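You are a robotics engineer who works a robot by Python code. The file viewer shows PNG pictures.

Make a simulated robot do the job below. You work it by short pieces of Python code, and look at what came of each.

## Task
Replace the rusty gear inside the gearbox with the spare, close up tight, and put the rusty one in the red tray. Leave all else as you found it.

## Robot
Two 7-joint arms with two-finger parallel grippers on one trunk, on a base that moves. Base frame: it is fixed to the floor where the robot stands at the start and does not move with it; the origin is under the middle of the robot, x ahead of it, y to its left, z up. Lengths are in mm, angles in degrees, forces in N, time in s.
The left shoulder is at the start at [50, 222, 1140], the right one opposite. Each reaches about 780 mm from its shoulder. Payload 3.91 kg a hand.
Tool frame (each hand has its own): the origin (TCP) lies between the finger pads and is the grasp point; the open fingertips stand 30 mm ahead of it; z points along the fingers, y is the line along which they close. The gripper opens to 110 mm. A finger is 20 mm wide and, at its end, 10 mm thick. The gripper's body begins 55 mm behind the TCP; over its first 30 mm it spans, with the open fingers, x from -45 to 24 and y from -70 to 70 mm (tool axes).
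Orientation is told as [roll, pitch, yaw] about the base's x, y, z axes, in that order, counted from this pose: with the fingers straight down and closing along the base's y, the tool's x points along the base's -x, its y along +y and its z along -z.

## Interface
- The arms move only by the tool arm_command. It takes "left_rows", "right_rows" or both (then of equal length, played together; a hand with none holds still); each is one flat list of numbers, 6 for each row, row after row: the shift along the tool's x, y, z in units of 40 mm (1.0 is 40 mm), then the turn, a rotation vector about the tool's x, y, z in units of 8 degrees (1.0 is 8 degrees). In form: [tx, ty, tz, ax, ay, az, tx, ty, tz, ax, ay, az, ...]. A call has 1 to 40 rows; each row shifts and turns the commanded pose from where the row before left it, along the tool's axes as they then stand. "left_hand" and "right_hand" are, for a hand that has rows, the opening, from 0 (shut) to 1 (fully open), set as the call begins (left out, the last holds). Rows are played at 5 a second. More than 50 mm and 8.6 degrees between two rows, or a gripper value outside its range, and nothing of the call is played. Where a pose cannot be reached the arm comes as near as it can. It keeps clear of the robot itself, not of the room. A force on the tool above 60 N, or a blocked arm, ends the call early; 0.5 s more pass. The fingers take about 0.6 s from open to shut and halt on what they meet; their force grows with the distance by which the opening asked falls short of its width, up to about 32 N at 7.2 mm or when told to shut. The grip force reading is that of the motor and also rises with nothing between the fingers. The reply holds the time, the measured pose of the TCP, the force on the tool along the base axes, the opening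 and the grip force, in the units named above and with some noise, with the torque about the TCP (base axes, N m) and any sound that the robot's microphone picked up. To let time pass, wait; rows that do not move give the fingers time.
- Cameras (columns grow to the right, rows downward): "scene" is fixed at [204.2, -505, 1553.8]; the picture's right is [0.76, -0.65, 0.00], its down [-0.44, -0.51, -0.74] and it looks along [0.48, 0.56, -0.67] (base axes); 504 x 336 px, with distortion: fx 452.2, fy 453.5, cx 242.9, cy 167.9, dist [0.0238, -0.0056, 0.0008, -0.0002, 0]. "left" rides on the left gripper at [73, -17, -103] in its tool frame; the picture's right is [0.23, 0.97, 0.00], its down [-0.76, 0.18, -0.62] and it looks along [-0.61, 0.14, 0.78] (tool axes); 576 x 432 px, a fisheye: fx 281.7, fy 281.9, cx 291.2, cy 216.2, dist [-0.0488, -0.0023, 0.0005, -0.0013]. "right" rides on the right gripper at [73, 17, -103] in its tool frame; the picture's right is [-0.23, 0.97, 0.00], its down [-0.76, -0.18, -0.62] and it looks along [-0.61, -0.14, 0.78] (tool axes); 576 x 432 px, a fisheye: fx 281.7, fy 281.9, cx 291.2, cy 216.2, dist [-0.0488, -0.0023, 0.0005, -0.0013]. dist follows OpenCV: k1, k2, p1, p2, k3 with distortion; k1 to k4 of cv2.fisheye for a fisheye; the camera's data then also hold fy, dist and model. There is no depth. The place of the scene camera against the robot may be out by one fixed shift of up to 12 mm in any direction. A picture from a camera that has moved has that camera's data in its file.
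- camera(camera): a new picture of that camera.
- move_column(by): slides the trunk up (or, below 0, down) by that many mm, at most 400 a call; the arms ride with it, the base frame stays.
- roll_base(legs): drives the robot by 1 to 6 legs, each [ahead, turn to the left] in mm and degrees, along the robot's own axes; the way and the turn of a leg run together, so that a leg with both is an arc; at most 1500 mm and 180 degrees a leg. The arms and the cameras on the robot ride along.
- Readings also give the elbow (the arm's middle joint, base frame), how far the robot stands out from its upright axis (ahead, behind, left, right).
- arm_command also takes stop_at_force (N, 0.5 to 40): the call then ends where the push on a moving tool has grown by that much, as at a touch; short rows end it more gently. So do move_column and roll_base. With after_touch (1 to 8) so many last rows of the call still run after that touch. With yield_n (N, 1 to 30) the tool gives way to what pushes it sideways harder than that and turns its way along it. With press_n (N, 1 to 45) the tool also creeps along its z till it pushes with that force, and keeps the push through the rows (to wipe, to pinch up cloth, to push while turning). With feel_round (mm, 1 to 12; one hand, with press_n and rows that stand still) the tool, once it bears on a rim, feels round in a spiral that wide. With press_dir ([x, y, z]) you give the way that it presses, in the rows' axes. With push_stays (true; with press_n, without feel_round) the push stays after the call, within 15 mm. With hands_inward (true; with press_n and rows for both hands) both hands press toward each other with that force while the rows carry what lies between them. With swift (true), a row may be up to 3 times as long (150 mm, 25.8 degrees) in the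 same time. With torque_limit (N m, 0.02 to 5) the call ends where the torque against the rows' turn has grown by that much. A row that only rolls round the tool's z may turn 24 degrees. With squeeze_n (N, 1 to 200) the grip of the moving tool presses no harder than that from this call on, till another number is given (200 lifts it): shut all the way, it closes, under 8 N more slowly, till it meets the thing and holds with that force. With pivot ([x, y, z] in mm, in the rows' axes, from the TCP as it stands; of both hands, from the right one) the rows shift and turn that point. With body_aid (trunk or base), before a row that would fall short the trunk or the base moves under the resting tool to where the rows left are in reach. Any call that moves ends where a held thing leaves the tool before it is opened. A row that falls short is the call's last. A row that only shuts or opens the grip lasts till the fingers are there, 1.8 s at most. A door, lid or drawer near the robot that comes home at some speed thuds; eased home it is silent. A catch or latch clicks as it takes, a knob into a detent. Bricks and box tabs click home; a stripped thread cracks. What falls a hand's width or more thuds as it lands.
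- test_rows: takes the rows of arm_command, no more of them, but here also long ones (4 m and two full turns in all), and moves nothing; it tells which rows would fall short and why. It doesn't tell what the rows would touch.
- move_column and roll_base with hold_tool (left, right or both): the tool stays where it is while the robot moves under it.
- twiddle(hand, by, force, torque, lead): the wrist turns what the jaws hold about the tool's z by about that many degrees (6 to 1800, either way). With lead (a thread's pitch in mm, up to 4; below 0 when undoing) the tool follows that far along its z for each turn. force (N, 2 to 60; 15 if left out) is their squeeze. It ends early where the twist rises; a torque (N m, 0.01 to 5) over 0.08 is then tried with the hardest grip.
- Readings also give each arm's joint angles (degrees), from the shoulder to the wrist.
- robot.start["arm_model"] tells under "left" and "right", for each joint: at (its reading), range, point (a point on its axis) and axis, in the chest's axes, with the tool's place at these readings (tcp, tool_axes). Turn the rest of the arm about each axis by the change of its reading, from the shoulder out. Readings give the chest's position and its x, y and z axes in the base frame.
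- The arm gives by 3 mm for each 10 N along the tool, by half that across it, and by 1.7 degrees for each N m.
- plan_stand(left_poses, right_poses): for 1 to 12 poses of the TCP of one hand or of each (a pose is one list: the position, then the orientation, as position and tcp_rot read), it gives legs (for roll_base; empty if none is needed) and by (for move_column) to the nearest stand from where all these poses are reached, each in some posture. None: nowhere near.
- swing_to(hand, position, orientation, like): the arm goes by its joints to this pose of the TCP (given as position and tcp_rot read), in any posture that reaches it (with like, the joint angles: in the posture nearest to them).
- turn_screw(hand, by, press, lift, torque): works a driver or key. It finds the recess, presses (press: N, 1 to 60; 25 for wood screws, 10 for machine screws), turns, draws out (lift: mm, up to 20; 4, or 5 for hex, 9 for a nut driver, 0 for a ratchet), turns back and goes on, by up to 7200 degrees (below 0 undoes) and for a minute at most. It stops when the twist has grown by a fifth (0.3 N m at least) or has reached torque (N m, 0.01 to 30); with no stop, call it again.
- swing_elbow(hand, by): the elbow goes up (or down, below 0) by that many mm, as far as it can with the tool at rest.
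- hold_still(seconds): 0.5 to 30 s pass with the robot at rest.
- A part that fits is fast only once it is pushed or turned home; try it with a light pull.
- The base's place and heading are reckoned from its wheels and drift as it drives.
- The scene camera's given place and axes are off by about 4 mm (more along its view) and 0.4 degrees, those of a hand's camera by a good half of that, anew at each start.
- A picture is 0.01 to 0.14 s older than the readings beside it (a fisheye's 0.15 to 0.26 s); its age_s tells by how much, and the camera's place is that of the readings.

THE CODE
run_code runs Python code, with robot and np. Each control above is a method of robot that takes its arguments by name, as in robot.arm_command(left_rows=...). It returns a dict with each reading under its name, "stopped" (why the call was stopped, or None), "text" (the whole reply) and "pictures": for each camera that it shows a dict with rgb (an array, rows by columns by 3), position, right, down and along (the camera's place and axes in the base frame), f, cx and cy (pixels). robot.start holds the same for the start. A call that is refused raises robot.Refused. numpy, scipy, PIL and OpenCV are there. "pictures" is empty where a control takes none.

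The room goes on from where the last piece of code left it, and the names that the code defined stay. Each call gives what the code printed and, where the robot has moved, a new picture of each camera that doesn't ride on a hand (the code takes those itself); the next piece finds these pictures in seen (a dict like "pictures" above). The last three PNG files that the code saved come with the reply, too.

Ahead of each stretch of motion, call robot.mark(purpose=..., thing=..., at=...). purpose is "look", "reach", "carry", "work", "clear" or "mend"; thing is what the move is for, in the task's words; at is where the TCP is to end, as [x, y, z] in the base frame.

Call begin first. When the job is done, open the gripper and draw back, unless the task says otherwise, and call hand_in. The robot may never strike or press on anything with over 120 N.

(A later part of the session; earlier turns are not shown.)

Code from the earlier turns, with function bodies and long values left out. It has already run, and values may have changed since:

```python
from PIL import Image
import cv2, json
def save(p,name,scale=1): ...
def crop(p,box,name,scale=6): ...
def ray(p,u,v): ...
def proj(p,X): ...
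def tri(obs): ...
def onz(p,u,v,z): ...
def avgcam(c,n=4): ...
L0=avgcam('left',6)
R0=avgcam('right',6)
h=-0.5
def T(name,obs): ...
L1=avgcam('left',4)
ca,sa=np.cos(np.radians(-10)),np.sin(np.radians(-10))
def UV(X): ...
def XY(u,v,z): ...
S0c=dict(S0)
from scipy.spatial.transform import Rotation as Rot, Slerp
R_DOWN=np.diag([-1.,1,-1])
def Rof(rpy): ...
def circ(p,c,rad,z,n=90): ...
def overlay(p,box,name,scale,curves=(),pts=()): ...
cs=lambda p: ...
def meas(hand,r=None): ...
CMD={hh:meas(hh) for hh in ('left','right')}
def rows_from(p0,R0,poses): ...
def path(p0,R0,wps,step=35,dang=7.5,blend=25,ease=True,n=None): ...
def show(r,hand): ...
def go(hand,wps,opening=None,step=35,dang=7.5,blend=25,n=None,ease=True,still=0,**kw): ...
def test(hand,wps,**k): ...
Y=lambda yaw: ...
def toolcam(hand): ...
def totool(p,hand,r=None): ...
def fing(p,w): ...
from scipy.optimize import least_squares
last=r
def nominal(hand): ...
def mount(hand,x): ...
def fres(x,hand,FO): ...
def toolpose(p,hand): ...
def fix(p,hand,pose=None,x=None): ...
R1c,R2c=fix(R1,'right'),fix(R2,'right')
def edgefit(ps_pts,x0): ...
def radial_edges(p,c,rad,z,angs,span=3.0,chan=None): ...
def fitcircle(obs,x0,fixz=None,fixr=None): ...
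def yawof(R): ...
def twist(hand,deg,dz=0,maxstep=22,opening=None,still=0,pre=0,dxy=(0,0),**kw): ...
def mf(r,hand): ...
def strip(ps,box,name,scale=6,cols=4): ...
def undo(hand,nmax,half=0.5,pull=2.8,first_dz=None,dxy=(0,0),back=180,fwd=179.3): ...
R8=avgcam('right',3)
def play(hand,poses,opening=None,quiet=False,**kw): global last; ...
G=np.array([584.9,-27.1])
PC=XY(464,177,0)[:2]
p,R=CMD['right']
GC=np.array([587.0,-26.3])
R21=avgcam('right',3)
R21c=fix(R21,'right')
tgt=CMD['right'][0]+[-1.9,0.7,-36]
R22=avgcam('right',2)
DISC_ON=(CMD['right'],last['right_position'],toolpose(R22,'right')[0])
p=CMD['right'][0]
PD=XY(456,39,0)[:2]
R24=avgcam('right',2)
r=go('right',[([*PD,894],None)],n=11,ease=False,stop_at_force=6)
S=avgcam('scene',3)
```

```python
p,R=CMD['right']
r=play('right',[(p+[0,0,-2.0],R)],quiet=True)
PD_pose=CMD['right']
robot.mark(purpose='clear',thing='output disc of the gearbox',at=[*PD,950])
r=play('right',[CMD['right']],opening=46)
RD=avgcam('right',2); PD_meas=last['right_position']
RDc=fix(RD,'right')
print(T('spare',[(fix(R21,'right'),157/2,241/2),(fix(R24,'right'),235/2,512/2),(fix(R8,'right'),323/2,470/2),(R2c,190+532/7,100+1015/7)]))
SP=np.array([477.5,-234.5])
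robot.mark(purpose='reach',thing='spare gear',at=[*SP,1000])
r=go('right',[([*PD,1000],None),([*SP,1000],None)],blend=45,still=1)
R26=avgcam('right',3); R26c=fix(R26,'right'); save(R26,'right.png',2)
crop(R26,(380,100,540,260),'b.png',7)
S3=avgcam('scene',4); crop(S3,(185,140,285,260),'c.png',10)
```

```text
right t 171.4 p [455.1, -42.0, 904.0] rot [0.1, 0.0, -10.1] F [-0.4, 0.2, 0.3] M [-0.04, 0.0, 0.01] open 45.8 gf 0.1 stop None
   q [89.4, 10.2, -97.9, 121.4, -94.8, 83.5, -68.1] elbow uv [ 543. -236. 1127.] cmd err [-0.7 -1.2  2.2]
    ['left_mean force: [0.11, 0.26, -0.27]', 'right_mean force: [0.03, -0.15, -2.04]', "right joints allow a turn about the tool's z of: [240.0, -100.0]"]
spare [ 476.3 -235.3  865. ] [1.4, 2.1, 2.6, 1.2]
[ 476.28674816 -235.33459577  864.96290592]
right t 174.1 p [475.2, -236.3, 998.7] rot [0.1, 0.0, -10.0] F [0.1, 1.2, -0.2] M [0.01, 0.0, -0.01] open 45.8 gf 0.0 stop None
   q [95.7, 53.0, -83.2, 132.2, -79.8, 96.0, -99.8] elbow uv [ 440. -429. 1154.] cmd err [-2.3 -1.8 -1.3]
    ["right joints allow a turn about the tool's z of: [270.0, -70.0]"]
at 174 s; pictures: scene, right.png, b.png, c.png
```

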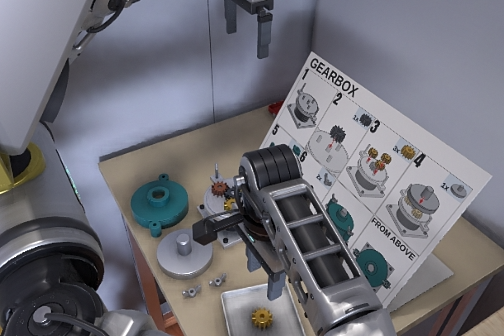

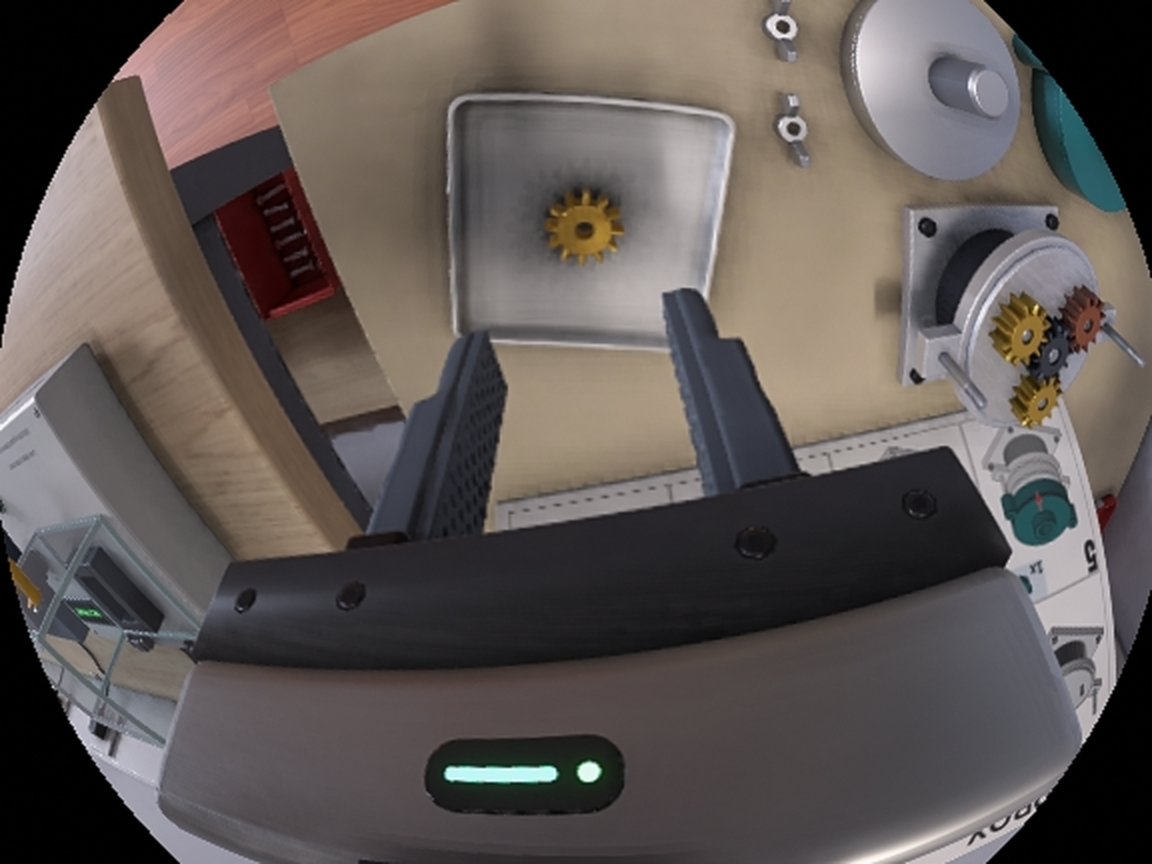

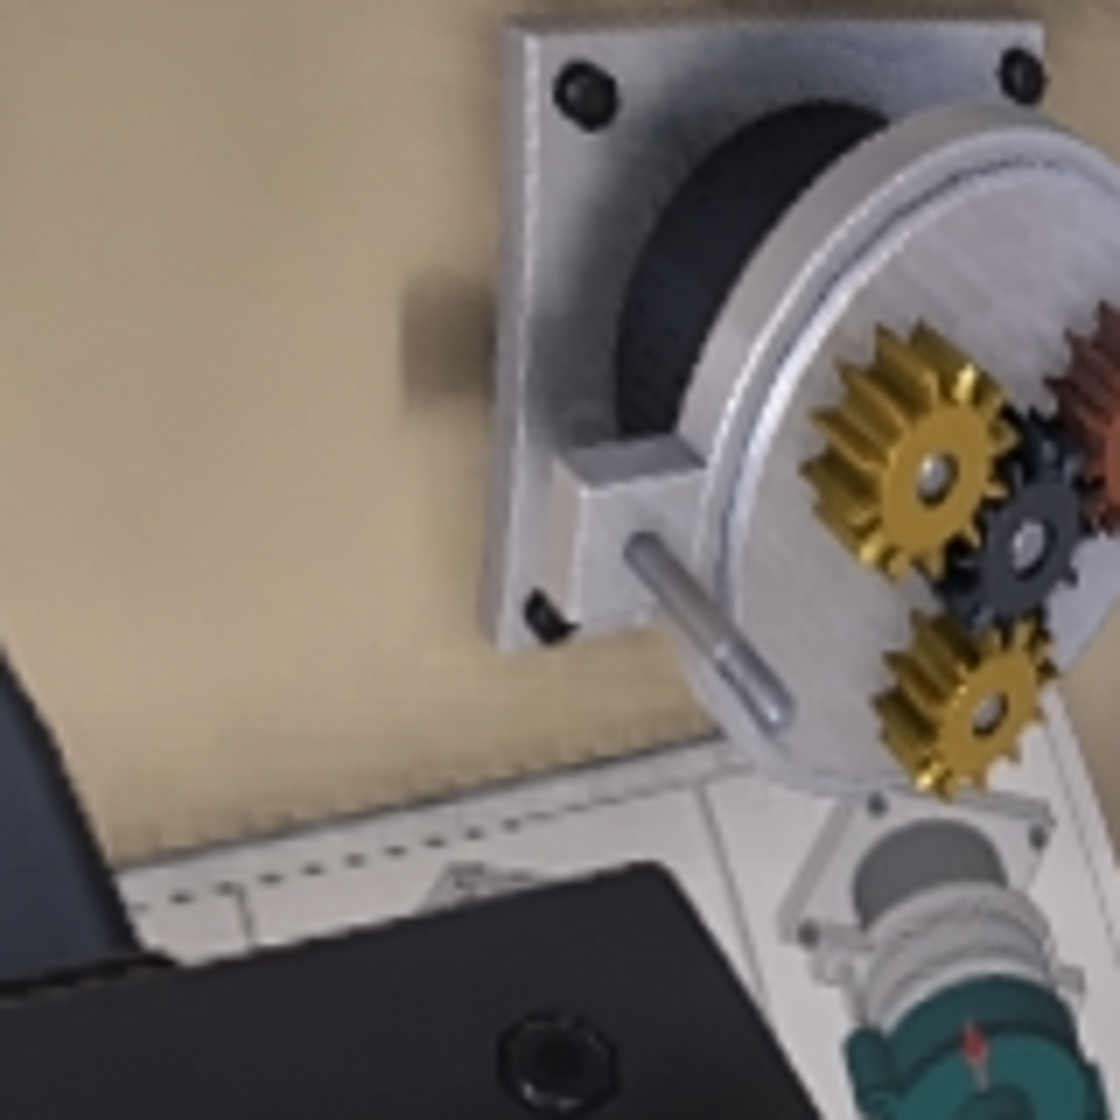

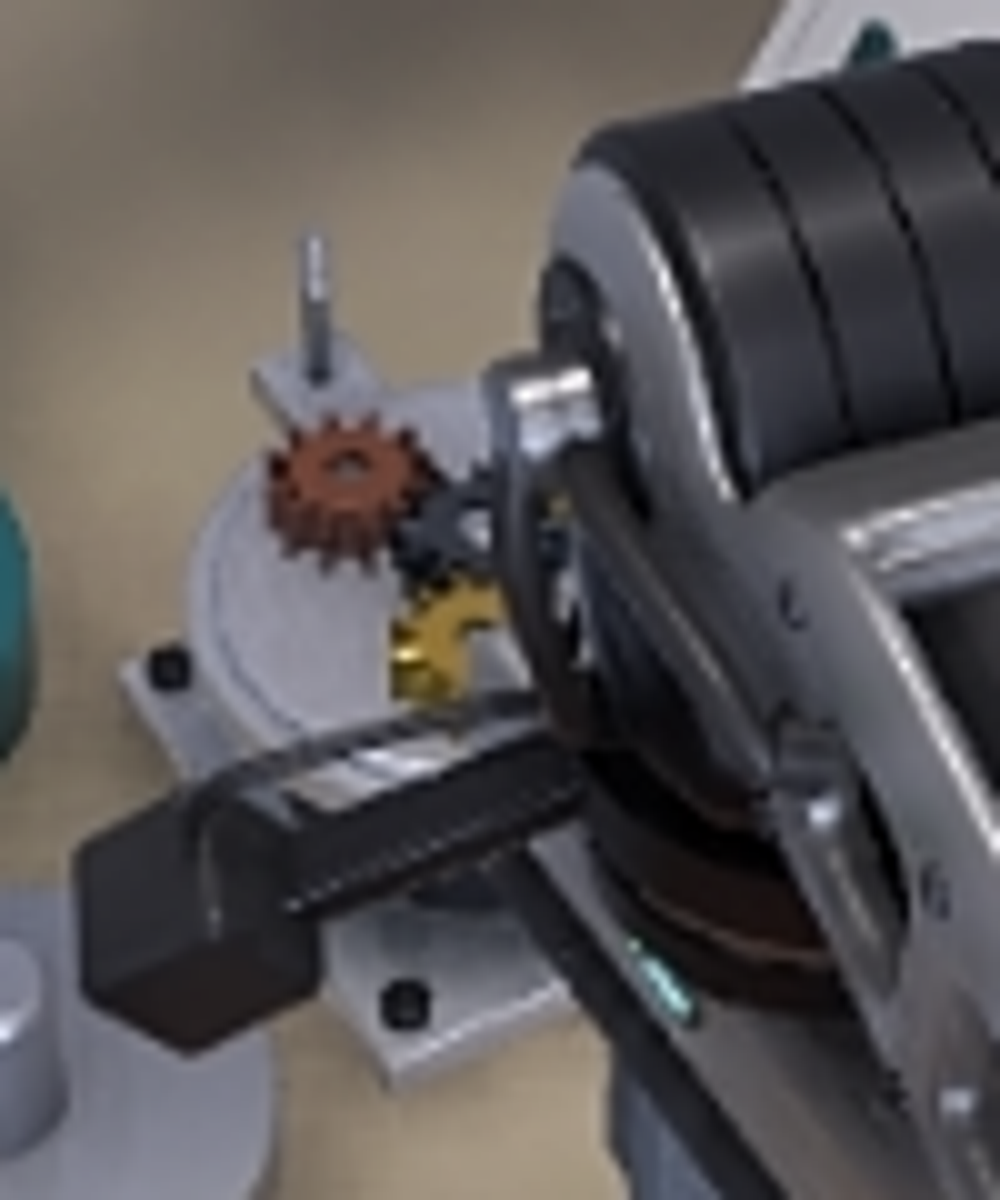

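```python
T('nb table corner',[(R26c,138/2,75/2),(R1c,150/2,93/2),(fix(R0,'right'),172/2,266/2)])
T('machine base',[(R26c,88/2,343/2),(R1c,103/2,300/2),(fix(R0,'right'),138/2,438/2)])
T('machine top',[(R26c,36/2,397/2),(R1c,61/2,337/2),(fix(R0,'right'),112/2,478/2)])
T('glass top',[(R26c,22/2,548/2),(R1c,47/2,475/2),(fix(R0,'right'),82/2,542/2)])
def topview(p,c,z,half=60,s=8,yaw=-10):
    # image up = +u, left = +v
    n=int(2*half*s); a=(np.arange(n)+.5)/s-half; VV,UU=np.meshgrid(-a,-a)
    ca_,sa_=np.cos(np.radians(yaw)),np.sin(np.radians(yaw))
    X=np.stack([c[0]+UU*ca_-VV*sa_,c[1]+UU*sa_+VV*ca_,np.full_like(UU,z)],-1).reshape(-1,3)
    uv=proj(p,X).reshape(n,n,2).astype(np.float32)
    return cv2.remap(p['rgb'],uv[...,0],uv[...,1],cv2.INTER_CUBIC)
def tv2xy(c,px,py,half=60,s=8): return np.array(c[:2])+XY(half-py/s,half-px/s,0)[:2]
for z in (922,925,928):
    print(z,[onz(R26c,u+h,v+h,z).round(1) for u,v in [(380+1032/7,100+545/7),(380+935/7,100+478/7),(380+990/7,100+712/7),(1088/2,325/2)]])
Image.fromarray(topview(R26c,G,925)).save('a.png')
Image.fromarray(topview(R26c,SP,864,30,14)).save('b.png')
crop(R26,(490,130,576,225),'c.png',12)
```

```text
nb table corner [ 274.1 -400.7  859.4] [1.7, 2.1, 2.6]
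machine base [ 380.  -504.8  900.7] [1.8, 0.2, 1.9]
machine top [ 379.9 -501.1  954.5] [0.0, 1.0, 1.0]
glass top [ 434.9 -635.9  974.2] [10.4, 6.9, 10.8]
922 [array([588.5, -22.3, 922. ]), array([569.2, -46.4, 922. ]), array([618.7, -27.5, 922. ]), array([577.7,   6. , 922. ])]
925 [array([585.5, -25.4, 925. ]), array([566.5, -49.1, 925. ]), array([615.2, -30.5, 925. ]), array([574.9,   2.4, 925. ])]
928 [array([582.4, -28.5, 928. ]), array([563.8, -51.7, 928. ]), array([611.7, -33.5, 928. ]), array([572. ,  -1.1, 928. ])]
at 174 s; pictures: a.png, b.png, c.png
```

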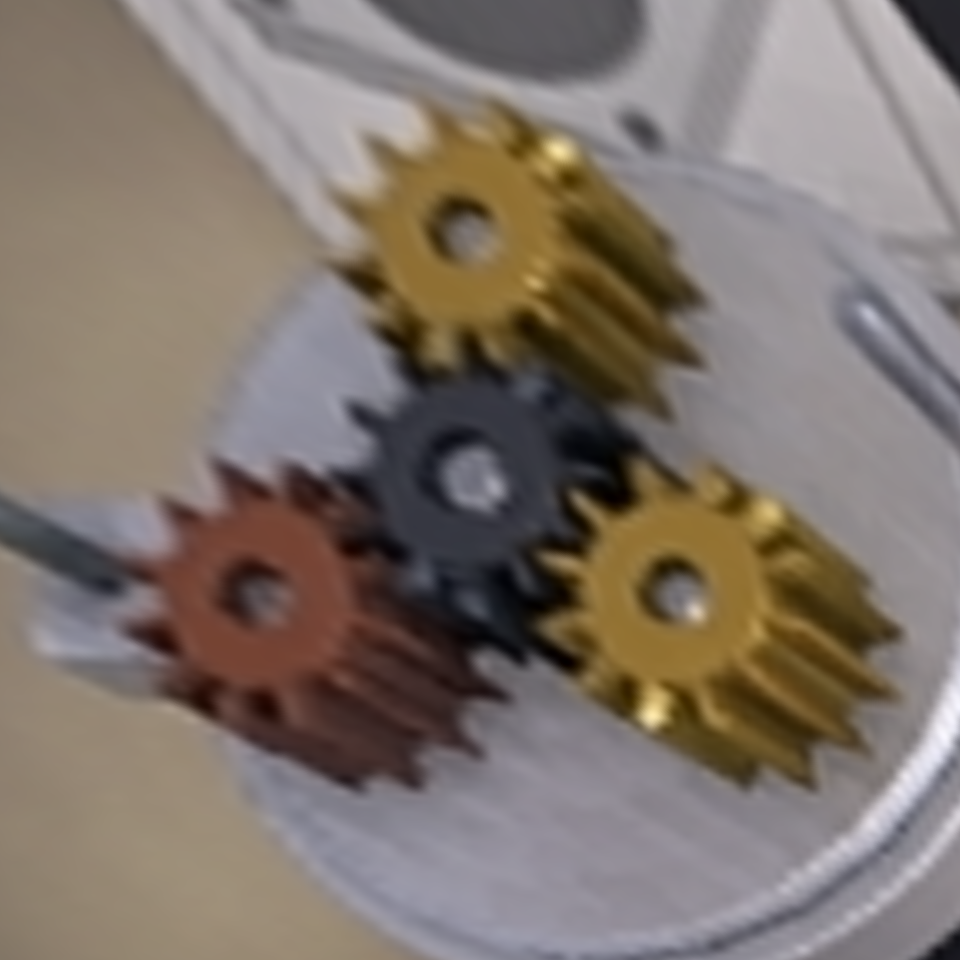

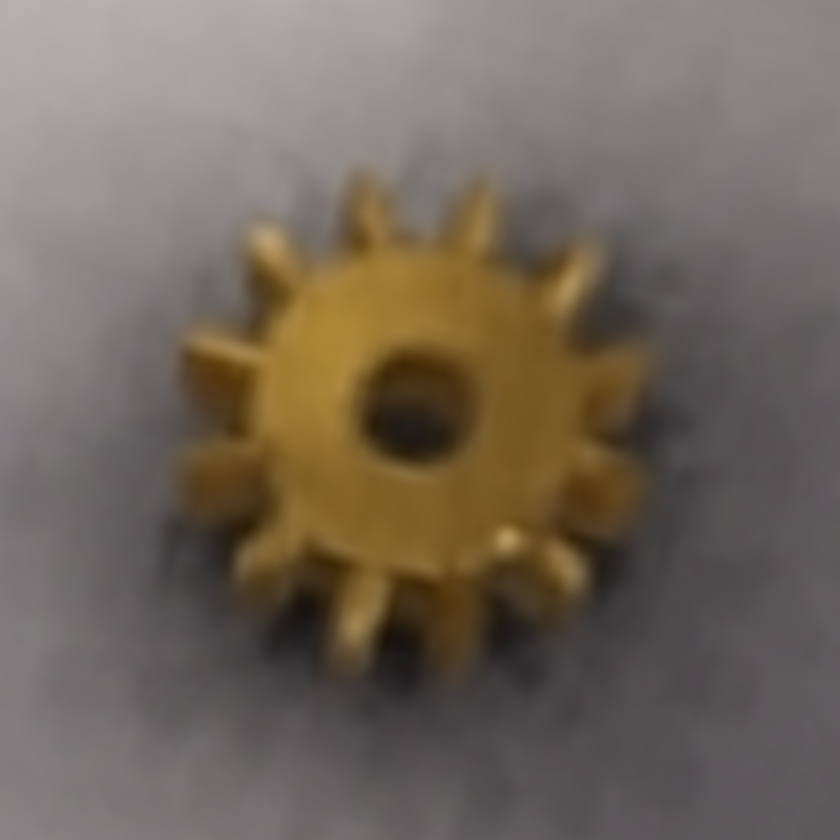

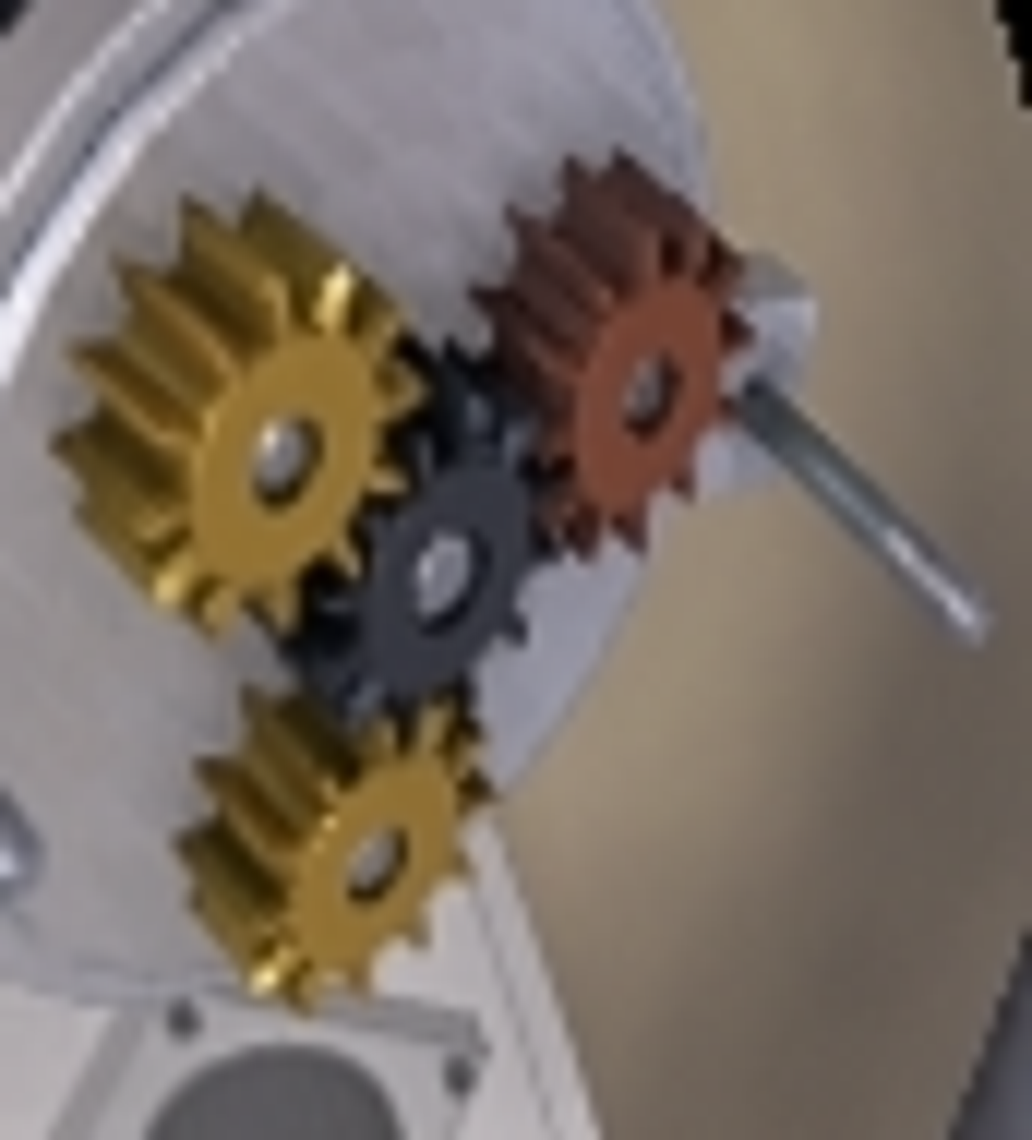

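```python
CMD['left']=meas('left'); CMD['left']=(CMD['left'][0],Y(-9.6))
RG=np.array([574.6,0.7])
wpL=[([*RG,1040],Y(-66)),([*RG,990],Y(-69))]
test('left',wpL+[([*RG,945],None)])
def Ruv(yaw,tilt): # tilt fingers forward (+u) by tilt, after yaw
    return Rot.from_rotvec(-np.radians(tilt)*XY(0,1,0)).as_matrix()@Y(yaw)
for tilt,yaw in ((30,-10),(40,-10),(50,-10),(40,-40),(40,-70),(40,-100)):
    R=Ruv(yaw,tilt); tip=XY(895,298,866); tcp=tip-R[:,2]*24
    print(tilt,yaw,UV(tcp).round(),end=' ')
    test('left',[([*RG,1000],Y(-69)),(XY(640,280,1000),Ruv((yaw-69)/2,tilt/2)),(tcp+[0,0,60],R),(tcp,R)],step=120,dang=20)
```

```text
13 left hand would fall short: row 2, 3, 4, 5, 6, 7, 8, 9, 10, 11, 12, 13 (row 2: the arm would meet the robot's body; short by 20.0 mm and 5.0 degrees; another posture of the arm reaches the last pose; with body_aid the robot looks for a place from which the rows are in reach)
30 -10 [883. 298. 887.] 10 left hand would fall short: row 1, 2, 3, 4, 5, 6, 7, 8 (row 1: the arm would meet the robot's body; short by 14.0 mm and 3.0 degrees; another posture of the arm reaches the last pose; with body_aid the robot looks for a place from which the rows are in reach)
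40 -10 [880. 298. 884.] 10 left hand would fall short: row 1, 2, 3, 4, 5, 6, 7, 8, 9, 10 (row 1: the arm would meet the robot's body; short by 14.0 mm and 3.0 degrees; another posture of the arm reaches the last pose; with body_aid the robot looks for a place from which the rows are in reach)
50 -10 [877. 298. 881.] 10 left hand would fall short: row 1, 2, 3, 4, 5, 6, 7, 8, 9, 10 (row 1: the arm would meet the robot's body; short by 16.0 mm and 4.0 degrees; another posture of the arm reaches the last pose; with body_aid the robot looks for a place from which the rows are in reach)
40 -40 [880. 298. 884.] 10 left hand would fall short: row 1, 2, 3, 4, 5, 6, 7, 8, 9, 10 (row 1: the arm would meet the robot's body; short by 14.0 mm and 3.0 degrees; another posture of the arm reaches the last pose; with body_aid the robot looks for a place from which the rows are in reach)
40 -70 [880. 298. 884.] 10 left hand would fall short: row 1, 2, 3, 4, 5, 6, 7, 8, 9, 10 (row 1: the arm would meet the robot's body; short by 14.0 mm and 3.0 degrees; another posture of the arm reaches the last pose; with body_aid the robot looks for a place from which the rows are in reach)
40 -100 [880. 298. 884.] 10 left hand would fall short: row 1, 2, 3, 4, 5, 6, 7, 8, 9, 10 (row 1: the arm would meet the robot's body; short by 14.0 mm and 3.0 degrees; another posture of the arm reaches the last pose; with body_aid the robot looks for a place from which the rows are in reach)
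at 174 s; pictures: scene
```

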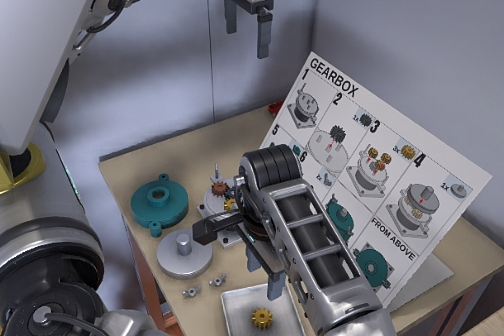

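```python
AM=robot.start['arm_model']
def fk(hand,q,r=None):
    r=r or last; m=AM[hand]
    Tm=np.eye(4); pts=[]
    for i in range(7):
        P=np.array(m['point'][i]); a=np.array(m['axis'][i]); a=a/np.linalg.norm(a)
        pts.append(Tm[:3,:3]@P+Tm[:3,3])
        Ri=Rot.from_rotvec(a*np.radians(q[i]-m['at'][i])).as_matrix(); Ti=np.eye(4); Ti[:3,:3]=Ri; Ti[:3,3]=P-Ri@P
        Tm=Tm@Ti
    C=np.array(r['chest axes']).T; c=np.array(r['chest position'])
    p=C@(Tm[:3,:3]@np.array(m['tcp'])+Tm[:3,3])+c; R=C@Tm[:3,:3]@np.array(m['tool_axes']).T
    return p,R,[C@x+c for x in pts]
qL=np.array(last['left_joint angles']); p,R,pts=fk('left',qL); print(p,last['left_position'],[UV(x).round() for x in pts])
def ik(hand,p,R,q0,elbv=None):
    lo,hi=np.array(AM[hand]['range']).T
    def f(q):
        pp,RR,pts=fk(hand,q)
        e=list(pp-p)+list(np.degrees(Rot.from_matrix(RR@R.T).as_rotvec())*3)
        e+=[(UV(pts[3])[1]-elbv)*.1] if elbv is not None else list((q-q0)*.01)
        return e
    s=least_squares(f,np.clip(q0,lo+1,hi-1),bounds=(lo,hi)); return s.x,np.linalg.norm(s.fun[:6])
SOL={}
for ev in (200,240,270,300,320):
    q,e=ik('left',np.array([*RG,1000]),Y(-69),qL,ev); print('hover',ev,q.round(),round(e,1),UV(fk('left',q)[2][3]).round()); SOL[ev]=q
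    q,e=ik('left',np.array([*RG,945]),Y(-69),q,ev); print('  grip',q.round(),round(e,1),UV(fk('left',q)[2][3]).round())
    for tilt,yaw in ((30,-10),(45,-10)):
        R=Ruv(yaw,tilt); tcp=XY(895,298,866)-R[:,2]*24
        q2,e=ik('left',tcp,R,q,ev); print('  tray',tilt,q2.round(),round(e,1),UV(fk('left',q2)[2][3]).round())
```

```text
[ 738.38879758  116.79984677 1158.96785228] [737.3, 116.2, 1159.5] [array([ 245.,  176., 1132.]), array([ 244.,  241., 1132.]), array([ 297.,  209., 1197.]), array([ 435.,  147., 1341.]), array([ 525.,  170., 1355.]), array([ 707.,  243., 1349.]), array([ 707.,  243., 1294.])]
hover 200 [ 134.  -23.  147.  100. -119.  -86. -106.] 144.7 [ 457.  136. 1313.]
  grip [ 125.  -23.  147.  100. -113.  -82. -111.] 144.7 [ 482.  136. 1278.]
  tray 30 [  98.  -11.  135.   47. -109.  -40.  -37.] 0.0 [ 538.  200. 1158.]
  tray 45 [103. -12. 147.  65. -70. -24. -84.] 0.1 [ 534.  192. 1184.]
hover 240 [ 134.  -23.  147.  100. -119.  -86. -106.] 144.7 [ 457.  136. 1313.]
  grip [ 125.  -23.  147.  100. -113.  -82. -111.] 144.7 [ 482.  136. 1278.]
  tray 30 [ 101.   -7.  147.   47. -123.  -35.  -33.] 0.3 [ 539.  217. 1171.]
  tray 45 [103. -12. 147.  65. -71. -24. -84.] 0.6 [ 534.  192. 1184.]
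hover 270 [ 134.  -23.  147.  100. -119.  -86. -106.] 144.7 [ 457.  136. 1313.]
  grip [ 125.  -23.  147.  100. -113.  -82. -111.] 144.7 [ 482.  136. 1278.]
  tray 30 [ 101.   -7.  147.   47. -123.  -36.  -33.] 0.8 [ 539.  217. 1171.]
  tray 45 [103. -12. 147.  65. -71. -24. -83.] 1.0 [ 534.  193. 1184.]
hover 300 [ 134.  -23.  147.  100. -119.  -86. -106.] 144.7 [ 457.  136. 1313.]
  grip [ 125.  -23.  147.  100. -113.  -82. -111.] 144.7 [ 482.  136. 1278.]
  tray 30 [ 101.   -7.  147.   46. -124.  -36.  -33.] 1.2 [ 539.  218. 1170.]
  tray 45 [103. -12. 147.  64. -71. -24. -83.] 1.3 [ 534.  193. 1184.]
hover 320 [ 134.  -23.  147.  100. -119.  -86. -106.] 144.7 [ 457.  136. 1313.]
  grip [ 125.  -23.  147.  100. -113.  -82. -111.] 144.7 [ 482.  136. 1278.]
  tray 30 [ 101.   -7.  147.   46. -124.  -36.  -33.] 1.5 [ 539.  218. 1170.]
  tray 45 [103. -12. 147.  64. -71. -24. -83.] 1.6 [ 534.  193. 1184.]
at 174 s; pictures: none, as the robot has not moved
```

```python
def vplane(p,uvs):
    ds=[ray(p,u+h,v+h) for u,v in uvs]; d=np.mean([x[1][:2]/np.linalg.norm(x[1][:2]) for x in ds],0); return ds[0][0][:2],d/np.linalg.norm(d)
Ls=[vplane(L1,[(778/2,205/2),(1000/2,450/2),(1120/2,680/2)]),vplane(R1c,[(1098/2,336/2),(1150/2,389/2)]),vplane(S0c,[(642/3,365/3),(625/3,5/3)]),vplane(L0,[(581/2,410/2),(582/2,520/2)]),vplane(R21c,[(1057/2,327/2),(1150/2,428/2)])]
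A=sum(np.eye(2)-np.outer(d,d) for o,d in Ls); b=sum((np.eye(2)-np.outer(d,d))@o for o,d in Ls); X=np.linalg.solve(A,b); print('seam',X,UV([*X,0]),[round(float(d[0]*(X-o)[1]-d[1]*(X-o)[0]),1) for o,d in Ls])
X=onz(S0c,240+360/5,40+57/5,1110); print(UV(X),UV(onz(S0c,240+360/5,40+57/5,1130)))
rng=np.random.default_rng(0)
lo,hi=np.array(AM['left']['range']).T
def family(p,R,dz=0,n=40):
    out=[]
    for i in range(n):
        q0=rng.uniform(lo,hi); q,e=ik('left',p-[0,0,dz],R,q0)
        if e<.5: out.append((UV(fk('left',q)[2][3])+[0,0,dz],q))
    return sorted(out,key=lambda t:(t[1][5]>0,t[0][2]))
for dz in (0,100):
    print('dz',dz)
    for el,q in family(np.array([*RG,945]),Y(-69),dz,30): print(el.round(),q.round())
```

```text
seam [766.71949356 276.62342228] [707.03614846 405.56033377   0.        ] [-3.3, 0.7, 4.2, -0.3, -1.4]
[ 824.82429237  173.3904509  1110.        ] [ 800.13191733  143.95864062 1130.        ]
dz 0
[ 495.  355. 1018.] [  64.   25.  -60.  114.   74. -115.   20.]
[ 495.  355. 1018.] [  64.   25.  -60.  114.   74. -115.   20.]
[ 495.  355. 1018.] [  64.   25.  -60.  114.   74. -115.   20.]
[ 495.  355. 1018.] [  64.   25.  -60.  114.   74. -115.   20.]
[ 498.  363. 1034.] [  67.   27.  -64.  114.   77. -111.   21.]
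[ 495.  355. 1018.] [  64.   25.  -60.  114. -106.  115. -160.]
[ 505.  380. 1097.] [  82.   31.  -80.  114.  -94.   98. -157.]
[ 506.  381. 1103.] [  83.   31.  -82.  114.  -94.   97. -157.]
[ 499.  368. 1222.] [ 111.   28. -113.  114.  -78.   72. -159.]
dz 100
[ 437.  335. 1025.] [  41.   21.  -53.  111.   49. -115.    6.]
[ 450.  349. 1045.] [  46.   24.  -59.  111.   54. -110.    9.]
[ 504.  379. 1181.] [ 79.  31. -97. 111.  77. -82.  22.]
[ 517.  303. 1335.] [ 113.   14. -137.  111.  101.  -45.   23.]
[ 518.  352. 1268.] [ 100.   25. -120.  111.  -91.   63. -155.]
[ 519.  342. 1286.] [ 103.   23. -125.  111.  -88.   58. -155.]
[ 508.  257. 1371.] [ 121.    5. -147.  111.  -66.   34. -163.]
at 174 s; pictures: none, as the robot has not moved
```

```python
def ik3(p,R,j3,q0,dz=0):
    def f(x):
        q=np.insert(x,2,j3); pp,RR,_=fk('left',q)
        return list(pp+[0,0,dz]-p)+list(np.degrees(Rot.from_matrix(RR@R.T).as_rotvec())*3)
    l,u=np.delete(lo,2),np.delete(hi,2)
    s=least_squares(f,np.clip(np.delete(q0,2),l+1,u-1),bounds=(l,u)); q=np.insert(s.x,2,j3)
    return q,np.linalg.norm(s.fun),UV(fk('left',q)[2][3])+[0,0,dz]
q0=np.array([113,14,-137,111,101,-45,23.])
def tray_pose(tilt,yaw,u=890,v=295,azi=0):
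    R=Rot.from_euler('z',azi,degrees=True).as_matrix()@Ruv(yaw,tilt); return XY(u,v,866)-R[:,2]*24,R
for dz in (0,50,100):
  for j3 in (-145,-138):
    print('dz',dz,'j3',j3)
    for nm,(p,R) in [('grip',(np.array([*RG,945]),Y(-69))),('hover',(np.array([*RG,1000]),Y(-69))),('via1',(XY(680,200,1100),Ruv(-50,10))),('via2',(XY(760,280,1020),Ruv(-40,20))),('tray25',tray_pose(25,-10)),('tray35',tray_pose(35,-10)),('tray35a',tray_pose(35,-10,azi=12)),('tray45a',tray_pose(45,-10,azi=10))]:
        q,e,el=ik3(p,R,j3,q0 if nm[0] in 'gh' else np.array([100,5,-140,60,120,-40,40.]),dz); print('  ',nm,q.round(),round(e,1),el.round())
```

```text
dz 0 j3 -145
   grip [ 138.    7. -145.  114.  136.  -41.    1.] 0.0 [ 453.  265. 1343.]
   hover [ 148.    7. -145.  113.  148.  -47.   -8.] 0.0 [ 417.  266. 1374.]
   via1 [ 147.   23. -145.   93.  136.  -65.   -3.] 0.0 [ 409.  348. 1356.]
   via2 [ 132.   33. -145.   85.  118.  -52.    4.] 0.0 [ 446.  393. 1291.]
   tray25 [  99.   17. -145.   41.  134.  -42.   11.] 0.0 [ 530.  320. 1161.]
   tray35 [ 103.   23. -145.   57.  113.  -26.   31.] 0.0 [ 519.  348. 1178.]
   tray35a [ 103.   20. -145.   57.  101.  -32.   54.] 0.0 [ 524.  333. 1179.]
   tray45a [ 103.   23. -145.   67.   66.  -27.   84.] 0.0 [ 517.  350. 1180.]
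dz 0 j3 -138
   grip [ 133.   14. -138.  114.  125.  -48.    9.] 0.0 [ 468.  299. 1320.]
   hover [ 142.   14. -138.  113.  136.  -53.    1.] 0.0 [ 435.  299. 1354.]
   via1 [ 143.   27. -138.   93.  129.  -69.    1.] 0.0 [ 417.  367. 1340.]
   via2 [ 128.   36. -138.   85.  111.  -56.    6.] 0.0 [ 447.  407. 1274.]
   tray25 [  97.   19. -138.   41.  125.  -44.   13.] 0.0 [ 529.  327. 1154.]
   tray35 [ 101.   25. -138.   57.  105.  -29.   33.] 0.0 [ 516.  358. 1168.]
   tray35a [ 101.   22. -138.   57.   94.  -35.   54.] 0.0 [ 522.  343. 1169.]
   tray45a [ 101.   26. -138.   67.   63.  -30.   81.] 0.0 [ 514.  363. 1168.]
dz 50 j3 -145
   grip [ 129.    7. -145.  114.  124.  -37.   10.] 0.0 [ 484.  266. 1357.]
   hover [ 139.    7. -145.  114.  137.  -41.   -0.] 0.0 [ 450.  265. 1397.]
   via1 [ 142.   24. -145.   97.  130.  -59.    1.] 0.0 [ 426.  355. 1389.]
   via2 [ 126.   33. -145.   87.  112.  -46.    8.] 0.0 [ 459.  396. 1318.]
   tray25 [  91.   15. -145.   34.  136.  -39.    8.] 0.0 [ 534.  309. 1173.]
   tray35 [  96.   21. -145.   52.  113.  -23.   30.] 0.0 [ 526.  338. 1193.]
   tray35a [  95.   18. -145.   51.   99.  -28.   55.] 0.0 [ 530.  324. 1193.]
   tray45a [  96.   21. -145.   61.   59.  -24.   91.] 0.0 [ 525.  340. 1195.]
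dz 50 j3 -138
   grip [ 124.   14. -138.  114.  113.  -45.   17.] 0.0 [ 495.  300. 1332.]
   hover [ 134.   14. -138.  114.  126.  -48.    8.] 0.0 [ 465.  299. 1373.]
   via1 [ 138.   29. -138.   97.  123.  -63.    5.] 0.0 [ 433.  374. 1371.]
   via2 [ 122.   37. -138.   87.  106.  -51.   10.] 0.0 [ 459.  410. 1301.]
   tray25 [  90.   17. -138.   34.  128.  -41.   11.] 0.0 [ 533.  315. 1168.]
   tray35 [  94.   23. -138.   52.  104.  -25.   33.] 0.0 [ 522.  348. 1185.]
   tray35a [  94.   20. -138.   51.   92.  -31.   56.] 0.0 [ 528.  333. 1185.]
   tray45a [  94.   24. -138.   61.   57.  -27.   86.] 0.0 [ 521.  352. 1184.]
dz 100 j3 -145
   grip [ 119.    7. -145.  111.  111.  -36.   19.] 0.0 [ 510.  267. 1364.]
   hover [ 130.    7. -145.  114.  125.  -38.    9.] 0.0 [ 481.  266. 1411.]
   via1 [ 136.   25. -145.  100.  123.  -53.    6.] 0.0 [ 445.  359. 1418.]
   via2 [ 119.   33. -145.   87.  106.  -42.   12.] 0.0 [ 474.  395. 1343.]
   tray25 [  81.   10. -145.   19.  143.  -40.    1.] 0.0 [ 532.  286. 1168.]
   tray35 [  87.   18. -145.   43.  118.  -20.   25.] 0.0 [ 529.  324. 1202.]
   tray35a [  87.   15. -145.   43.  101.  -25.   53.] 0.0 [ 533.  309. 1201.]
   tray45a [  88.   18. -145.   53.   55.  -21.   95.] 0.0 [ 529.  326. 1204.]
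dz 100 j3 -138
   grip [ 114.   14. -138.  111.  102.  -44.   23.] 0.0 [ 517.  300. 1338.]
   hover [ 125.   14. -138.  114.  114.  -46.   16.] 0.0 [ 493.  300. 1386.]
   via1 [ 132.   30. -138.  100.  116.  -58.   10.] 0.0 [ 450.  379. 1398.]
   via2 [ 116.   37. -138.   87.  100.  -46.   13.] 0.0 [ 471.  410. 1327.]
   tray25 [  80.   11. -138.   19.  135.  -41.    2.] 0.0 [ 531.  288. 1166.]
   tray35 [  86.   20. -138.   43.  109.  -22.   28.] 0.0 [ 526.  331. 1195.]
   tray35a [  85.   17. -138.   43.   94.  -28.   54.] 0.0 [ 530.  317. 1195.]
   tray45a [  86.   21. -138.   53.   54.  -24.   90.] 0.0 [ 524.  336. 1196.]
at 174 s; pictures: none, as the robot has not moved
```

```python
from scipy.optimize import minimize
M_UV=np.array([[ca,sa,0],[-sa,ca,0],[0,0,1]])
def fkfast(q):
    m=AM['left']; Rm=np.eye(3); t=np.zeros(3); pts=[]
    for i in range(7):
        P=PTS[i]; K=KS[i]; th=np.radians(q[i]-m['at'][i]); pts.append(Rm@P+t)
        Ri=np.eye(3)+np.sin(th)*K+(1-np.cos(th))*K@K; t=t+Rm@(P-Ri@P); Rm=Rm@Ri
    C=M_UV@np.array(last['chest axes']).T; c=M_UV@np.array(last['chest position'])
    return C@(Rm@np.array(m['tcp'])+t)+c,C@Rm@np.array(m['tool_axes']).T,np.array(pts)@C.T+c
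PTS=np.array(AM['left']['point']); KS=[]
for a in AM['left']['axis']:
    a=np.array(a)/np.linalg.norm(a); KS.append(np.array([[0,-a[2],a[1]],[a[2],0,-a[0]],[-a[1],a[0],0]]))
TOOLP=np.array([[x,y,z] for x in(-45,30) for y in(-72,0,72) for z in(-55,-120)]+[[73,-17,-103],[0,25,25],[0,-25,25],[0,30,-15],[0,-30,-15]],float); TOOLR=np.array([3]*12+[28,12,12,14,14])
def spheres(q):
    p,R,P=fkfast(q); el,wr=P[3],P[5]
    C=[P[1]+(el-P[1])*.5,el]+[el+(wr-el)*t for t in(.25,.5,.75,1)]+[P[6]]; r=[58,67,55,52,52,55,50]
    return np.vstack([C,TOOLP@R.T+p]),np.concatenate([r,TOOLR]),p,R
def clear(q):
    C,r,p,R=spheres(q)
    A=np.array([672,848.]); B=np.array([828,1112.]); d=(B-A)/np.linalg.norm(B-A); L=np.linalg.norm(B-A)
    s=np.clip((C[:,[0,2]]-A)@d,0,L); N=A+s[:,None]*d
    sheet=np.sqrt(((C[:,[0,2]]-N)**2).sum(1)+np.maximum(C[:,1]-177,0)**2)-r
    gb=np.hypot(np.maximum(np.hypot(C[:,0]-581,C[:,1]-74)-75,0),np.maximum(C[:,2]-946,0))-r
    cv=np.hypot(np.maximum(np.hypot(C[:,0]-464,C[:,1]-177)-75,0),np.maximum(C[:,2]-892,0))-r
    return dict(wall=(405-C[:,1]-r).min(),back=(1003-C[:,0]-r).min(),sheet=sheet.min(),gb=min(gb.min(),cv.min()),table=(C[:,2]-r-847).min())
def check(qs,n=25,verbose=True):
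    out=[]
    for a,b in zip(qs[:-1],qs[1:]):
        cs=[clear(a+(b-a)*t) for t in np.linspace(0,1,n)]; ps=np.array([fkfast(a+(b-a)*t)[0] for t in np.linspace(0,1,n)])
        d=ps[-1]-ps[0]; s=np.clip((ps-ps[0])@d/(d@d),0,1); dev=np.linalg.norm(ps-ps[0]-s[:,None]*d,axis=1).max(); sink=min(ps[0,2],ps[-1,2])-ps[:,2].min()
        m={k:min(c[k] for c in cs) for k in cs[0]}; m.update(dev=dev,sink=sink); out.append(m)
        if verbose: print(b.round(),'tcp',ps[-1].round(),'z-axis',fkfast(b)[1][:,2].round(2),{k:round(float(v)) for k,v in m.items()})
    return out
qA,e,el=ik3(np.array([*RG,1010]),Y(-69),-142,q0); print(qA,el,clear(qA),clear(qL))
def plan(qs,qe,inits,wallm=35,w=np.array([3,3,1,2,.7,.7,.4])):
    k=len(inits)
    def cost(x):
        Q=[qs]+list(x.reshape(k,7))+[qe]; c=0
        for a,b in zip(Q[:-1],Q[1:]):
            c+=np.linalg.norm((b-a)*w)
        for m in check(Q,11,False):
            c+=sum(max(0,lim-m[kk])**2*.3 for kk,lim in(('wall',wallm),('back',35),('sheet',35),('gb',15)))+max(0,m['dev']-130)**2*.1+max(0,m['sink']-15)**2*.1
        return c
    bnds=[(l+4,u-4) for l,u in zip(lo,hi)]; bnds[3]=(10,140)
    s=minimize(cost,np.concatenate(inits),method='L-BFGS-B',bounds=bnds*k,options=dict(maxiter=60,eps=.05))
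    return list(s.x.reshape(k,7))
v1=plan(qL,qA,[np.array([120,0,-100,15,100,-100,-10.])]); check([qL]+v1+[qA])
print(); v2=plan(qL,qA,[np.array([122,-8,110,25,-110,-100,-15.]),np.array([122,8,-120,25,120,-95,-10.])]); check([qL]+v2+[qA]);
```

```text
[ 146.80315154    9.91778342 -142.          112.8246278   144.29217366
  -50.53264607   -5.26145643] [ 418.67714616  281.13826674 1370.4744628 ] {'wall': np.float64(56.8617332589846), 'back': np.float64(349.3547720284996), 'sheet': np.float64(125.77915075458668), 'gb': np.float64(26.99999975000003), 'table': np.float64(125.99999975000003)} {'wall': np.float64(86.26779003303028), 'back': np.float64(241.08680547845518), 'sheet': np.float64(110.43771389307224), 'gb': np.float64(209.1961194116246), 'table': np.float64(274.943889241674)}
[ 145.  -19.  -46.   10.   26. -111.  -23.] tcp [ 659.   96. 1484.] z-axis [ 0.7   0.41 -0.59] {'wall': 24, 'back': 235, 'sheet': 110, 'gb': 209, 'table': 275, 'dev': 169, 'sink': 0}
[ 147.   10. -142.  113.  144.  -51.   -5.] tcp [ 566.  100. 1010.] z-axis [ 0. -0. -1.] {'wall': 57, 'back': 277, 'sheet': 112, 'gb': 27, 'table': 126, 'dev': 164, 'sink': 0}

[ 145.  -19.   59.   48.  -20. -108.  -19.] tcp [ 603.  135. 1600.] z-axis [ 0.74 -0.65 -0.19] {'wall': 34, 'back': 234, 'sheet': 110, 'gb': 209, 'table': 275, 'dev': 97, 'sink': 0}
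[144.  -8. -41.  71.  52. -94. -11.] tcp [ 460.  -96. 1561.] z-axis [ 0.87 -0.49 -0.03] {'wall': 92, 'back': 354, 'sheet': 431, 'gb': 308, 'table': 347, 'dev': 131, 'sink': 0}
[ 147.   10. -142.  113.  144.  -51.   -5.] tcp [ 566.  100. 1010.] z-axis [ 0. -0. -1.] {'wall': 57, 'back': 346, 'sheet': 126, 'gb': 27, 'table': 126, 'dev': 129, 'sink': 0}
at 174 s; pictures: none, as the robot has not moved
```

```python
def plan(qs,qe,inits,wallm=35,w=np.array([2,2,.5,1,.4,.7,.4]),it=60,sheetm=35):
    k=len(inits)
    def cost(x):
        Q=[qs]+list(x.reshape(k,7))+[qe]; c=0
        for a,b in zip(Q[:-1],Q[1:]):
            c+=np.linalg.norm((b-a)*w)
            F=[fkfast(a+(b-a)*t) for t in np.linspace(0,1,9)]
            c+=sum(np.linalg.norm(F[i+1][0]-F[i][0])+60*np.linalg.norm(F[i+1][1]-F[i][1]) for i in range(8))*.6
        for m in check(Q,11,False):
            c+=sum(max(0,lim-m[kk])**2*.5 for kk,lim in(('wall',wallm),('back',35),('sheet',sheetm),('gb',15)))+max(0,m['dev']-130)**2*.1+max(0,m['sink']-15)**2*.1
        return c
    bnds=[(l+4,u-4) for l,u in zip(lo,hi)]; bnds[3]=(12,140)
    s=minimize(cost,np.concatenate(inits),method='L-BFGS-B',bounds=bnds*k,options=dict(maxiter=it,eps=.05)); print('cost',round(s.fun))
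    return list(s.x.reshape(k,7))
M0=np.array([120,-10,135,20,-135,-100,-15.]); M1=np.array([120,2,-135,20,135,-100,-10.])
check([qL,M0,M1,qA]); print()
v2=plan(qL,qA,[M0,M1],wallm=45,sheetm=45); check([qL]+v2+[qA]); print()
v1=plan(qL,qA,[np.array([120,-10,-60,12,60,-100,-10.])],wallm=40,sheetm=45); check([qL]+v1+[qA]);
```

```text
[ 120.  -10.  135.   20. -135. -100.  -15.] tcp [ 800.  214. 1171.] z-axis [ 0.1  -0.   -0.99] {'wall': 86, 'back': 149, 'sheet': 35, 'gb': 209, 'table': 275, 'dev': 9, 'sink': 0}
[ 120.    2. -135.   20.  135. -100.  -10.] tcp [ 800.  205. 1171.] z-axis [ 0.11  0.06 -0.99] {'wall': 65, 'back': 137, 'sheet': 35, 'gb': 245, 'table': 285, 'dev': 189, 'sink': 0}
[ 147.   10. -142.  113.  144.  -51.   -5.] tcp [ 566.  100. 1010.] z-axis [ 0. -0. -1.] {'wall': 57, 'back': 138, 'sheet': 16, 'gb': 27, 'table': 126, 'dev': 55, 'sink': 0}

cost 828
[ 118.  -11.  126.   12. -129. -111.   -5.] tcp [ 775.  190. 1185.] z-axis [ 0.    0.07 -1.  ] {'wall': 86, 'back': 174, 'sheet': 60, 'gb': 209, 'table': 275, 'dev': 22, 'sink': 0}
[ 113.   -7. -117.   12.  139. -111.  -19.] tcp [ 752.   80. 1149.] z-axis [-0.16 -0.2  -0.97] {'wall': 123, 'back': 149, 'sheet': 46, 'gb': 189, 'table': 260, 'dev': 87, 'sink': 0}
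[ 147.   10. -142.  113.  144.  -51.   -5.] tcp [ 566.  100. 1010.] z-axis [ 0. -0. -1.] {'wall': 57, 'back': 149, 'sheet': 44, 'gb': 27, 'table': 126, 'dev': 39, 'sink': 0}

cost 1466
[ 119.  -19.   40.   12.   56. -111.  -16.] tcp [ 623.  -68. 1404.] z-axis [-0.49 -0.84 -0.22] {'wall': 78, 'back': 182, 'sheet': 96, 'gb': 209, 'table': 275, 'dev': 157, 'sink': 0}
[ 147.   10. -142.  113.  144.  -51.   -5.] tcp [ 566.  100. 1010.] z-axis [ 0. -0. -1.] {'wall': 57, 'back': 231, 'sheet': 126, 'gb': 27, 'table': 126, 'dev': 147, 'sink': 0}
at 174 s; pictures: none, as the robot has not moved
```

```python
TOOLP[-4:,1]=[60,-60,62,-62]
M0=np.array([123,-11,126,18,-129,-107,-8.]); M1=np.array([119,-5,-117,18,135,-107,-19.])
check([qL,M0,M1,qA])
def rpy(R): return Rot.from_matrix(R@R_DOWN).as_euler('xyz',degrees=True)
def swing(hand,q,pose=None):
    global last
    p,R=pose if pose is not None else fk(hand,q)[:2]
    r=robot.swing_to(hand=hand,position=[float(x) for x in p],orientation=[float(x) for x in rpy(R)],like=[float(x) for x in q]); last=r
    CMD[hand]=(np.array(p),R); show(r,hand); print('   chest',r['chest position'],r['stands out']); return r
robot.mark(purpose='reach',thing='rusty gear',at=[*RG,1010])
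r=swing('left',M0)
```

```text
[ 123.  -11.  126.   18. -129. -107.   -8.] tcp [ 778.  214. 1215.] z-axis [ 0.09  0.04 -0.99] {'wall': 86, 'back': 179, 'sheet': 79, 'gb': 197, 'table': 275, 'dev': 12, 'sink': 0}
[ 119.   -5. -117.   18.  135. -107.  -19.] tcp [ 758.   87. 1184.] z-axis [-0.02 -0.14 -0.99] {'wall': 100, 'back': 157, 'sheet': 38, 'gb': 217, 'table': 293, 'dev': 141, 'sink': 0}
[ 147.   10. -142.  113.  144.  -51.   -5.] tcp [ 566.  100. 1010.] z-axis [ 0. -0. -1.] {'wall': 57, 'back': 157, 'sheet': 32, 'gb': 27, 'table': 126, 'dev': 42, 'sink': 0}
left t 176.0 p [803.4, 75.7, 1215.4] rot [2.6, -5.1, -12.9] F [0.7, -0.3, 0.3] M [0.01, -0.01, 0.01] open 110.0 gf 0.1 stop None
   q [122.4, -12.0, 120.2, 19.4, -123.7, -107.2, -9.2] elbow uv [ 498.  195. 1284.] cmd err [ 0.1 -0.   0.4]
   chest [194.8, -15.8, 1133.6] [624.0, 293.0, 293.0, 509.0]
at 176 s; pictures: scene
```

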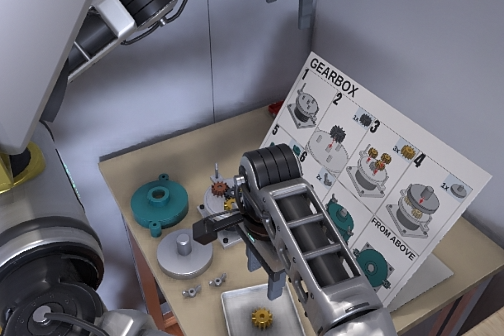

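```python
qn=np.array(last['left_joint angles']); M1=np.array([122,-5,-117,18,135,-108,-19.])
cs=check([qn,M1,qA])
r=swing('left',M1)
qn=np.array(last['left_joint angles']); cs=check([qn,qA])
if not r['stopped'] and cs[0]['wall']>35 and cs[0]['sheet']>25:
    r=swing('left',qA,(np.array([*RG,1010.]),Y(-69)))
    L2=avgcam('left',4); save(L2,'left.png',2)
```

```text
[ 122.   -5. -117.   18.  135. -108.  -19.] tcp [ 750.   89. 1212.] z-axis [ 0.01 -0.14 -0.99] {'wall': 103, 'back': 168, 'sheet': 67, 'gb': 241, 'table': 303, 'dev': 145, 'sink': 0}
[ 147.   10. -142.  113.  144.  -51.   -5.] tcp [ 565.  101. 1012.] z-axis [-0. -0. -1.] {'wall': 57, 'back': 168, 'sheet': 46, 'gb': 29, 'table': 128, 'dev': 45, 'sink': 0}
left t 182.8 p [753.8, -43.1, 1211.2] rot [-5.1, -5.9, -53.4] F [-0.5, -0.9, 0.9] M [-0.01, -0.02, -0.04] open 110.0 gf 0.0 stop None
   q [120.3, -2.8, -103.3, 20.8, 122.0, -108.9, -16.3] elbow uv [ 503.  208. 1279.] cmd err [-0.2 -0.2 -0.7]
   chest [194.8, -16.1, 1133.9] [612.0, 293.0, 293.0, 509.0]
[ 147.   10. -142.  113.  144.  -51.   -5.] tcp [ 565.  100. 1012.] z-axis [-0.  0. -1.] {'wall': 57, 'back': 169, 'sheet': 56, 'gb': 29, 'table': 128, 'dev': 58, 'sink': 0}
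left t 185.9 p [573.7, 0.1, 1009.8] rot [0.1, 0.0, -68.9] F [-0.4, 0.8, 0.3] M [0.02, -0.03, 0.02] open 110.0 gf 0.0 stop None
   q [140.5, 16.6, -134.6, 113.1, 132.9, -56.2, 3.7] elbow uv [ 436.  312. 1346.] cmd err [-0.9 -0.6 -0.2]
   chest [196.6, -16.4, 1134.0] [436.0, 293.0, 360.0, 509.0]
at 186 s; pictures: scene, left.png
```

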